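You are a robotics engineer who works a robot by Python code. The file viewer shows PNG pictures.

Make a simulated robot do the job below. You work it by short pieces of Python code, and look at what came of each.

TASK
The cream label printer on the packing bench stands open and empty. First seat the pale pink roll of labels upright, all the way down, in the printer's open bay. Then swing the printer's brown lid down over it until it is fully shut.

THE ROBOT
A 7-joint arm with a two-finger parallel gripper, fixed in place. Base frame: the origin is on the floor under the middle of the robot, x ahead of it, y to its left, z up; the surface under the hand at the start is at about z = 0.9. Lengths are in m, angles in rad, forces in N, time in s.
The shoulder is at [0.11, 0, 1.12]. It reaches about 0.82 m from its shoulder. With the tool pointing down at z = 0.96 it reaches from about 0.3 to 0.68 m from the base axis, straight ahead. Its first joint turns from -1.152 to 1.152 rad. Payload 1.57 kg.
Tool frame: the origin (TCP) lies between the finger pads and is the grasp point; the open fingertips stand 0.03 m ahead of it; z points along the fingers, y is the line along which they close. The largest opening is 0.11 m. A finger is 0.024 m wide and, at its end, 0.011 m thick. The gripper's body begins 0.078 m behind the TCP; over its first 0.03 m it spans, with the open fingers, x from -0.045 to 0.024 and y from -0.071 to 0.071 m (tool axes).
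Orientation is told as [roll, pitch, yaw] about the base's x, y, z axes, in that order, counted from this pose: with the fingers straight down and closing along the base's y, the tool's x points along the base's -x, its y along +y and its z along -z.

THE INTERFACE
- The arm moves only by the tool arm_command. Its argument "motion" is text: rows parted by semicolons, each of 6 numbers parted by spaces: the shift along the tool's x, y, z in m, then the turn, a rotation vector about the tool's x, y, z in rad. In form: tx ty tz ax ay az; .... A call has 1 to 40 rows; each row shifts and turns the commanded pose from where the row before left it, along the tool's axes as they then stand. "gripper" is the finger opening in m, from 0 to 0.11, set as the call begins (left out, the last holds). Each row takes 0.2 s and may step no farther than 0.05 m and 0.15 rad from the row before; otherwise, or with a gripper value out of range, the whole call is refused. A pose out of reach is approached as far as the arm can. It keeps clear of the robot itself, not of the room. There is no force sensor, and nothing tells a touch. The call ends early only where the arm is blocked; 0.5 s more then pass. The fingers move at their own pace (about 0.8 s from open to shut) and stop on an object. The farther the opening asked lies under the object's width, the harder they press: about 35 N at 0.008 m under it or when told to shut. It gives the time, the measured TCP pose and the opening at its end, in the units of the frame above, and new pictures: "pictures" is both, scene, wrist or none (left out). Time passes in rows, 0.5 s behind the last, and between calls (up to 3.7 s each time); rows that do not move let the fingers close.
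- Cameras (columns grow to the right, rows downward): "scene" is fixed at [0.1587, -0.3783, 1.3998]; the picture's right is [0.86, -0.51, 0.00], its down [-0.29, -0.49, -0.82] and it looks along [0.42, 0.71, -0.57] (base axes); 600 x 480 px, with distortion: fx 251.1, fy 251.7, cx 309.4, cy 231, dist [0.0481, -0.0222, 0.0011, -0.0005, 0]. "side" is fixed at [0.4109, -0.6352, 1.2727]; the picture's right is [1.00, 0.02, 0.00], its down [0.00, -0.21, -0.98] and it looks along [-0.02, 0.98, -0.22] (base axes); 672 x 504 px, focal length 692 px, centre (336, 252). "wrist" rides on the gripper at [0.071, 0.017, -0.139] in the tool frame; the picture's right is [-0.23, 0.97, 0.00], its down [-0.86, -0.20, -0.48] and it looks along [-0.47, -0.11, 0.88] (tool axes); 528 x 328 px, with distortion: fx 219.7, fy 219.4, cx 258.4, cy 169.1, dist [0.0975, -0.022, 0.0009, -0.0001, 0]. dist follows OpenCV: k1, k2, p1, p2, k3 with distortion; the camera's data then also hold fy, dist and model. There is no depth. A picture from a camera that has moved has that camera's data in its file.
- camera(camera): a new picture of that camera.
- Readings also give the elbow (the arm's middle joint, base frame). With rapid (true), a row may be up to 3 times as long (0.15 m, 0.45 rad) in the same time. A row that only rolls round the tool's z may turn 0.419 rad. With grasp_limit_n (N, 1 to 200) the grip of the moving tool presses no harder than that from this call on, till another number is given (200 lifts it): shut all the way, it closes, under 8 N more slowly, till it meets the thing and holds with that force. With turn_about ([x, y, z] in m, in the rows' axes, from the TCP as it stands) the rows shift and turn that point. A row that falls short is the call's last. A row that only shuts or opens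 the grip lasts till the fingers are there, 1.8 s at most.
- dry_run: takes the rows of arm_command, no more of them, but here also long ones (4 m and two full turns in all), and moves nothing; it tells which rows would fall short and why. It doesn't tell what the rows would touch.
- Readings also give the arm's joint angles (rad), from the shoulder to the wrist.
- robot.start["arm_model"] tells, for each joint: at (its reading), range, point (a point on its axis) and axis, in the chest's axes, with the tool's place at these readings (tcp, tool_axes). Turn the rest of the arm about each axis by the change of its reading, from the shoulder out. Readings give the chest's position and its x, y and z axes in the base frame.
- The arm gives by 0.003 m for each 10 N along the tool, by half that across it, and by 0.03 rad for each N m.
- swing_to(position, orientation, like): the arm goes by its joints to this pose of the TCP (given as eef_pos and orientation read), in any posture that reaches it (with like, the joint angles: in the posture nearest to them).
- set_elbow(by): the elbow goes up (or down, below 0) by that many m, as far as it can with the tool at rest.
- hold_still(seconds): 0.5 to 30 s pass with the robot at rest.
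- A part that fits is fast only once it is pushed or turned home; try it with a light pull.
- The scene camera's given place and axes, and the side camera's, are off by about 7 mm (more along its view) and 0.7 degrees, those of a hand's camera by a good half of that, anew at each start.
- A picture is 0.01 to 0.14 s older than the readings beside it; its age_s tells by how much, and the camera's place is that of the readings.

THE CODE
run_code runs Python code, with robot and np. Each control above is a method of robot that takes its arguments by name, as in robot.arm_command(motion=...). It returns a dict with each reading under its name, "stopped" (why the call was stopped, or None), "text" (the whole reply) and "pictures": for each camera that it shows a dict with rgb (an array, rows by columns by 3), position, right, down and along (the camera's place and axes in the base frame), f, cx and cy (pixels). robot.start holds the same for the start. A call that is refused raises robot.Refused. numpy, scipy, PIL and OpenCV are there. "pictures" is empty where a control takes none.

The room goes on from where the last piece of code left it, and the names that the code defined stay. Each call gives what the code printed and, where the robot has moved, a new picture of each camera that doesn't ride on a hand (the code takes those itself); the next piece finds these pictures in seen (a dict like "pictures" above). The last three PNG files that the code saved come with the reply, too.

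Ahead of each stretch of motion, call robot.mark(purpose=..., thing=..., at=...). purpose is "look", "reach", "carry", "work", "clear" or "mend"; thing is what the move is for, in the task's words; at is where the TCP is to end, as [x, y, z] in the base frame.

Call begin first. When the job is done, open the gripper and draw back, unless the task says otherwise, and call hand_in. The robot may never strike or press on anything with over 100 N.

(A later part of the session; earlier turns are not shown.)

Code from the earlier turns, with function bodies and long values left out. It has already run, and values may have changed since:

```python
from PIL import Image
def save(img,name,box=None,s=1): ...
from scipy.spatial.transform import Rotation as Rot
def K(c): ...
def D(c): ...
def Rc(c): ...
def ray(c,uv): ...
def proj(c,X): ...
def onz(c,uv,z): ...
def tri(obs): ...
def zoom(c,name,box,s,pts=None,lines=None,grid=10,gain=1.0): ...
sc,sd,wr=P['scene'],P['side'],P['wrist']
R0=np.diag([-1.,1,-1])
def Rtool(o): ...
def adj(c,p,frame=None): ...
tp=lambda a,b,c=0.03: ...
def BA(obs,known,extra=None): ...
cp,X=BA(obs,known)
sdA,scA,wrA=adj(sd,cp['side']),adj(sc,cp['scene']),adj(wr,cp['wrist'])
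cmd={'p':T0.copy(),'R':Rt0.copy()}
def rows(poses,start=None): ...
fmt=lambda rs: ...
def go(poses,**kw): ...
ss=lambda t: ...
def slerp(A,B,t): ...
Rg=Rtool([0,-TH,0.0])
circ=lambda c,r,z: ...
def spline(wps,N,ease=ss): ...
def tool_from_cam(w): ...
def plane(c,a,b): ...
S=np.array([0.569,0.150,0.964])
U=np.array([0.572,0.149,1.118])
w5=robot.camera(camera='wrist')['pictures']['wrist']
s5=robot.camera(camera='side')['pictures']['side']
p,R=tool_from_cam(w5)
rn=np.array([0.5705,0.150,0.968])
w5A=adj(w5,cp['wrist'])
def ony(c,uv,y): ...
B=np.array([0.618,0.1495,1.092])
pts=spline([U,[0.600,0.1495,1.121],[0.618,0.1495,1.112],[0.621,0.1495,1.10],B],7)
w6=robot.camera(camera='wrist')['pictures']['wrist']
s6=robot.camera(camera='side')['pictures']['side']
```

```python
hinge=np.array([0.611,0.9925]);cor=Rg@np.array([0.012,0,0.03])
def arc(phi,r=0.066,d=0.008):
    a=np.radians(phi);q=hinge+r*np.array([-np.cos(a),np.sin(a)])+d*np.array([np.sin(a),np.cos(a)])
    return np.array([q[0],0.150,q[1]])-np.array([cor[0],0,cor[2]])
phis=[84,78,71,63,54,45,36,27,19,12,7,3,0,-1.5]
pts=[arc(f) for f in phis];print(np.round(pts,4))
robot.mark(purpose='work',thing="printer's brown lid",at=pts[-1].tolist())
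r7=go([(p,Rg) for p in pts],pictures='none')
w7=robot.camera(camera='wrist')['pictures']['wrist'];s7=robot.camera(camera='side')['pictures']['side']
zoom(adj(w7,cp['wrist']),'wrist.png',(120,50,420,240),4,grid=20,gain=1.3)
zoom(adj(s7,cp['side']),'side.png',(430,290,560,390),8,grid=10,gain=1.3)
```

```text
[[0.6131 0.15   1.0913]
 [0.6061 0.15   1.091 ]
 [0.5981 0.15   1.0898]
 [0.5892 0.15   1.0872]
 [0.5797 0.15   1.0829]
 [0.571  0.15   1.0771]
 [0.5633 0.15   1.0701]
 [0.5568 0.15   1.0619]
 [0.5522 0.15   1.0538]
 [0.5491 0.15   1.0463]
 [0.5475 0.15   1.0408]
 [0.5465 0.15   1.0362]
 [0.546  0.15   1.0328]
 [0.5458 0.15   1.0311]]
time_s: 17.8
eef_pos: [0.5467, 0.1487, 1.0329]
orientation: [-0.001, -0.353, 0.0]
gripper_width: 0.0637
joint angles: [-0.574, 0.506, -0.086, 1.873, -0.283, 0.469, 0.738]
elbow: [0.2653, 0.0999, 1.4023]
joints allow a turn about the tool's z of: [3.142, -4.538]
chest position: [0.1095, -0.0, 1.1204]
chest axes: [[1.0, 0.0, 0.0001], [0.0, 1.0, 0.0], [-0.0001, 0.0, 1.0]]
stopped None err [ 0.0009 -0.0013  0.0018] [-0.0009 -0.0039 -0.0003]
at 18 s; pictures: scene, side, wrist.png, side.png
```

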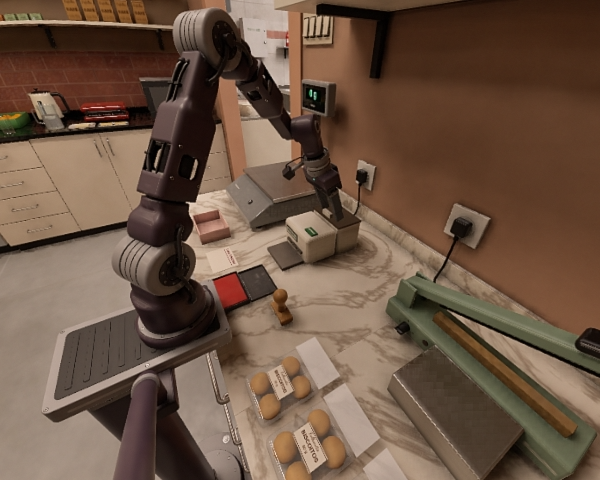

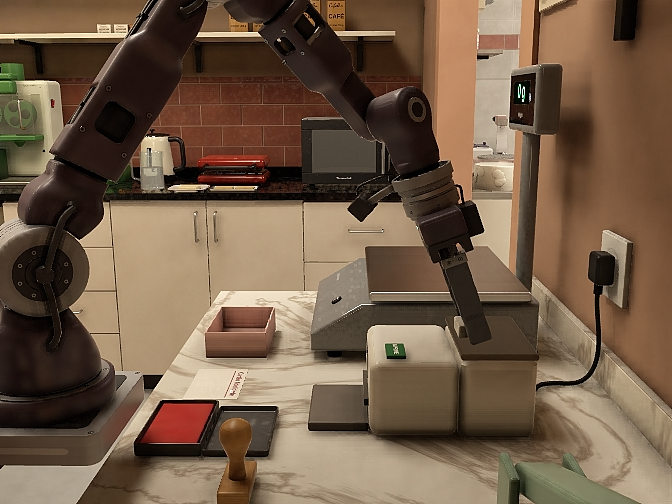

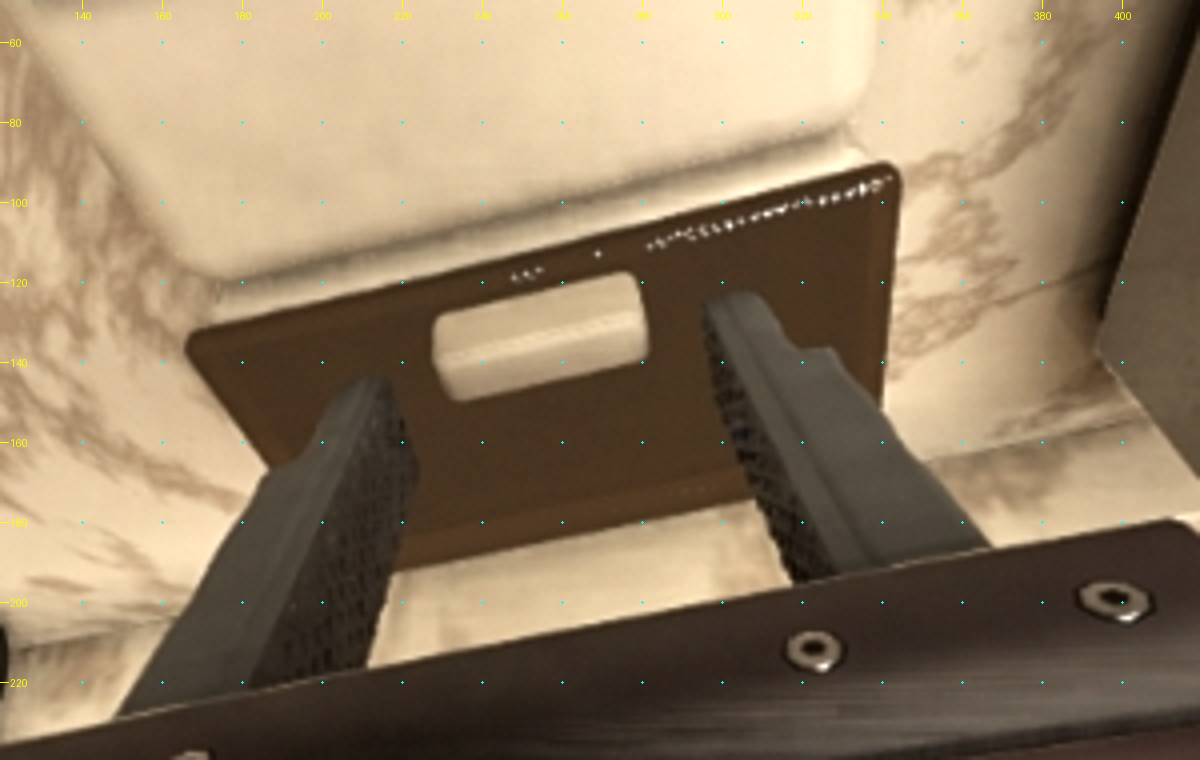

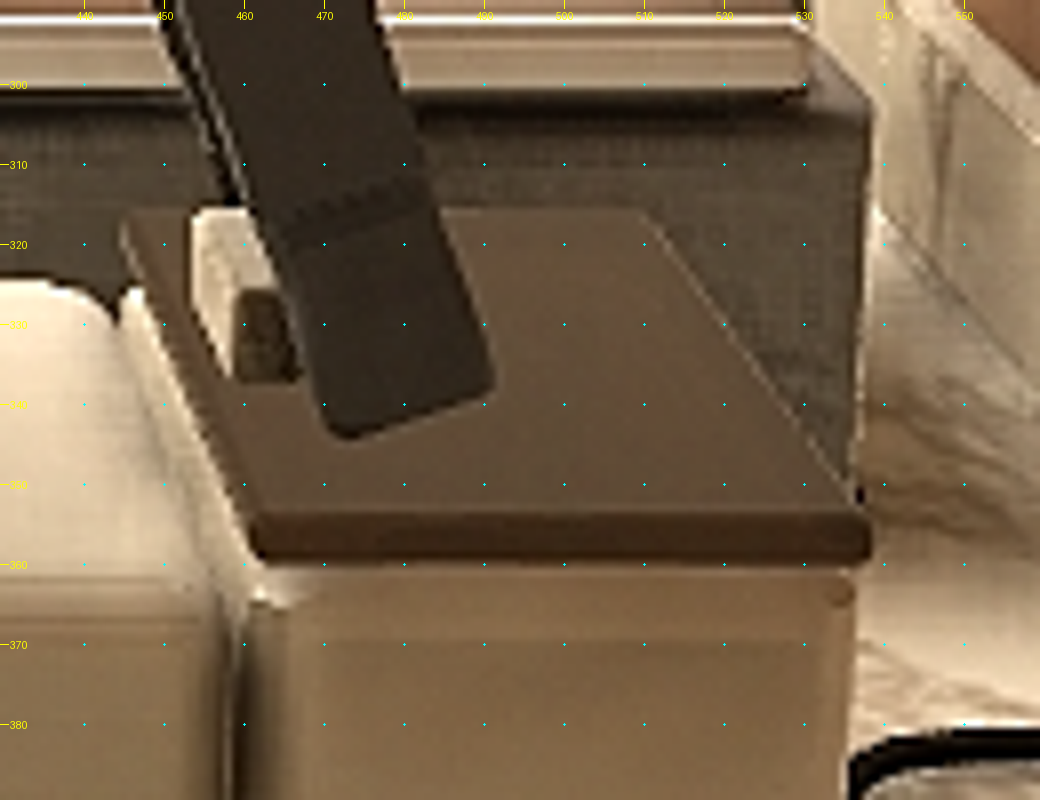

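```python
E=np.array([0.51,0.15,1.16])
pts=spline([cmd['p'],[0.545,0.15,1.07],[0.532,0.15,1.12],E],8)
robot.mark(purpose='clear',thing="printer's brown lid",at=E.tolist())
r8=go([(p,Rg) for p in pts],gripper=0.11,pictures='none')
w8=robot.camera(camera='wrist')['pictures']['wrist'];s8=robot.camera(camera='side')['pictures']['side'];c8=robot.camera(camera='scene')['pictures']['scene']
zoom(adj(w8,cp['wrist']),'wrist.png',(120,0,420,200),4,grid=0,gain=1.1)
zoom(adj(s8,cp['side']),'side.png',(430,290,560,390),8,grid=10,gain=1.3)
g=lambda a:a.astype(float).mean(2)
for nm,s in(('pressed',s7),('free',s8)):
    for u in(468,500,530):
        print(nm,u,g(s['rgb'])[349:365,u-2:u+3].mean(1).round(0))
Image.fromarray(np.clip(np.abs(g(s8['rgb'])-g(sd['rgb']))*4,0,255).astype(np.uint8)).save('diff.png')
```

```text
time_s: 19.9
eef_pos: [0.5117, 0.1488, 1.1591]
orientation: [0.0, -0.35, -0.002]
gripper_width: 0.1097
joint angles: [-0.569, 0.255, -0.005, 1.7, -0.232, 0.901, 0.682]
elbow: [0.2038, 0.0594, 1.439]
joints allow a turn about the tool's z of: [2.618, -4.538]
chest position: [0.1096, -0.0, 1.1204]
chest axes: [[1.0, 0.0, 0.0], [0.0, 1.0, 0.0], [0.0, 0.0, 1.0]]
stopped None err [ 0.0017 -0.0012 -0.0009] [-0.     -0.0009 -0.002 ]
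pressed 468 [57. 56. 56. 57. 59. 42. 34. 32. 32. 32. 24. 51. 97. 94. 94. 96.]
pressed 500 [57. 56. 56. 57. 59. 42. 29. 31. 30. 30. 23. 48. 81. 73. 74. 75.]
pressed 530 [56. 56. 56. 55. 60. 39. 32. 30. 31. 30. 27. 39. 73. 67. 68. 69.]
free 468 [ 57.  57.  57.  56.  59.  42.  33.  31.  33.  33.  24.  54. 113. 107.
 108. 105.]
free 500 [57. 56. 57. 57. 59. 42. 31. 32. 30. 30. 24. 48. 81. 70. 72. 74.]
free 530 [57. 57. 57. 57. 62. 40. 32. 31. 31. 31. 28. 40. 70. 63. 64. 67.]
at 20 s; pictures: scene, side, wrist.png, side.png, diff.png
```

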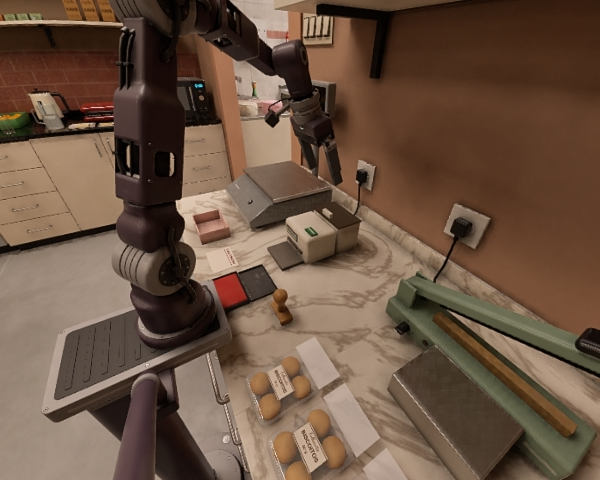

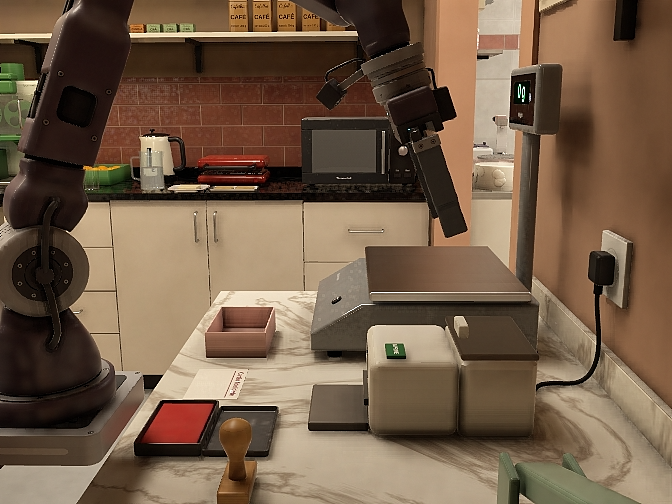

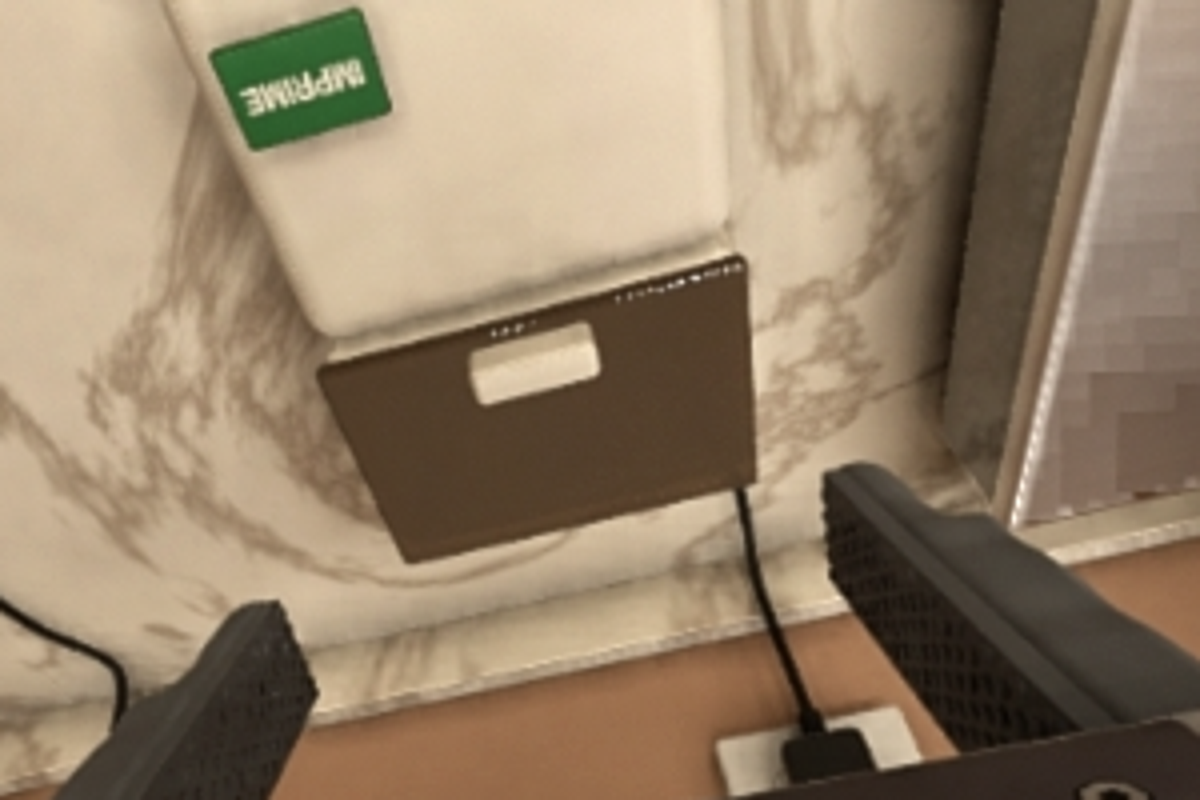

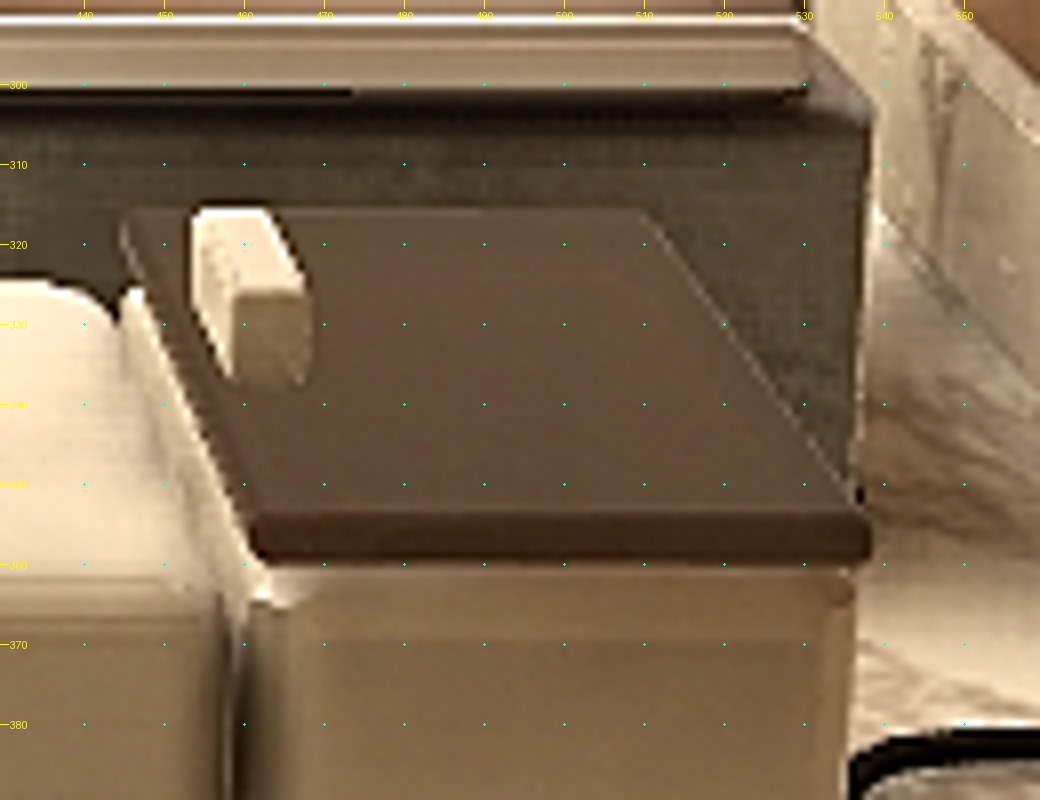

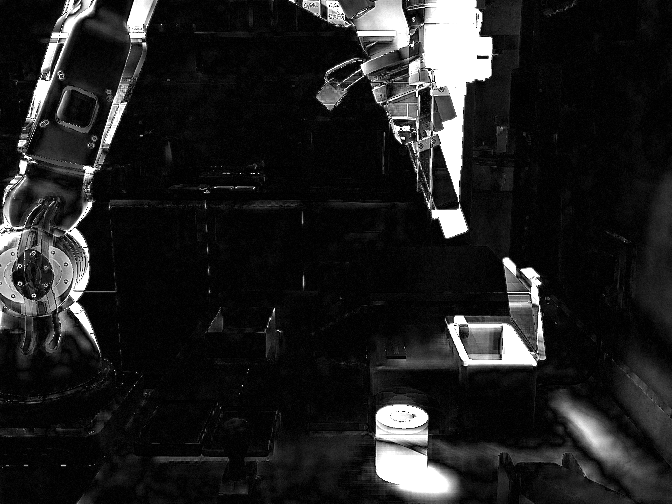

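Request:
hand_in()

```text
Handed in.
```

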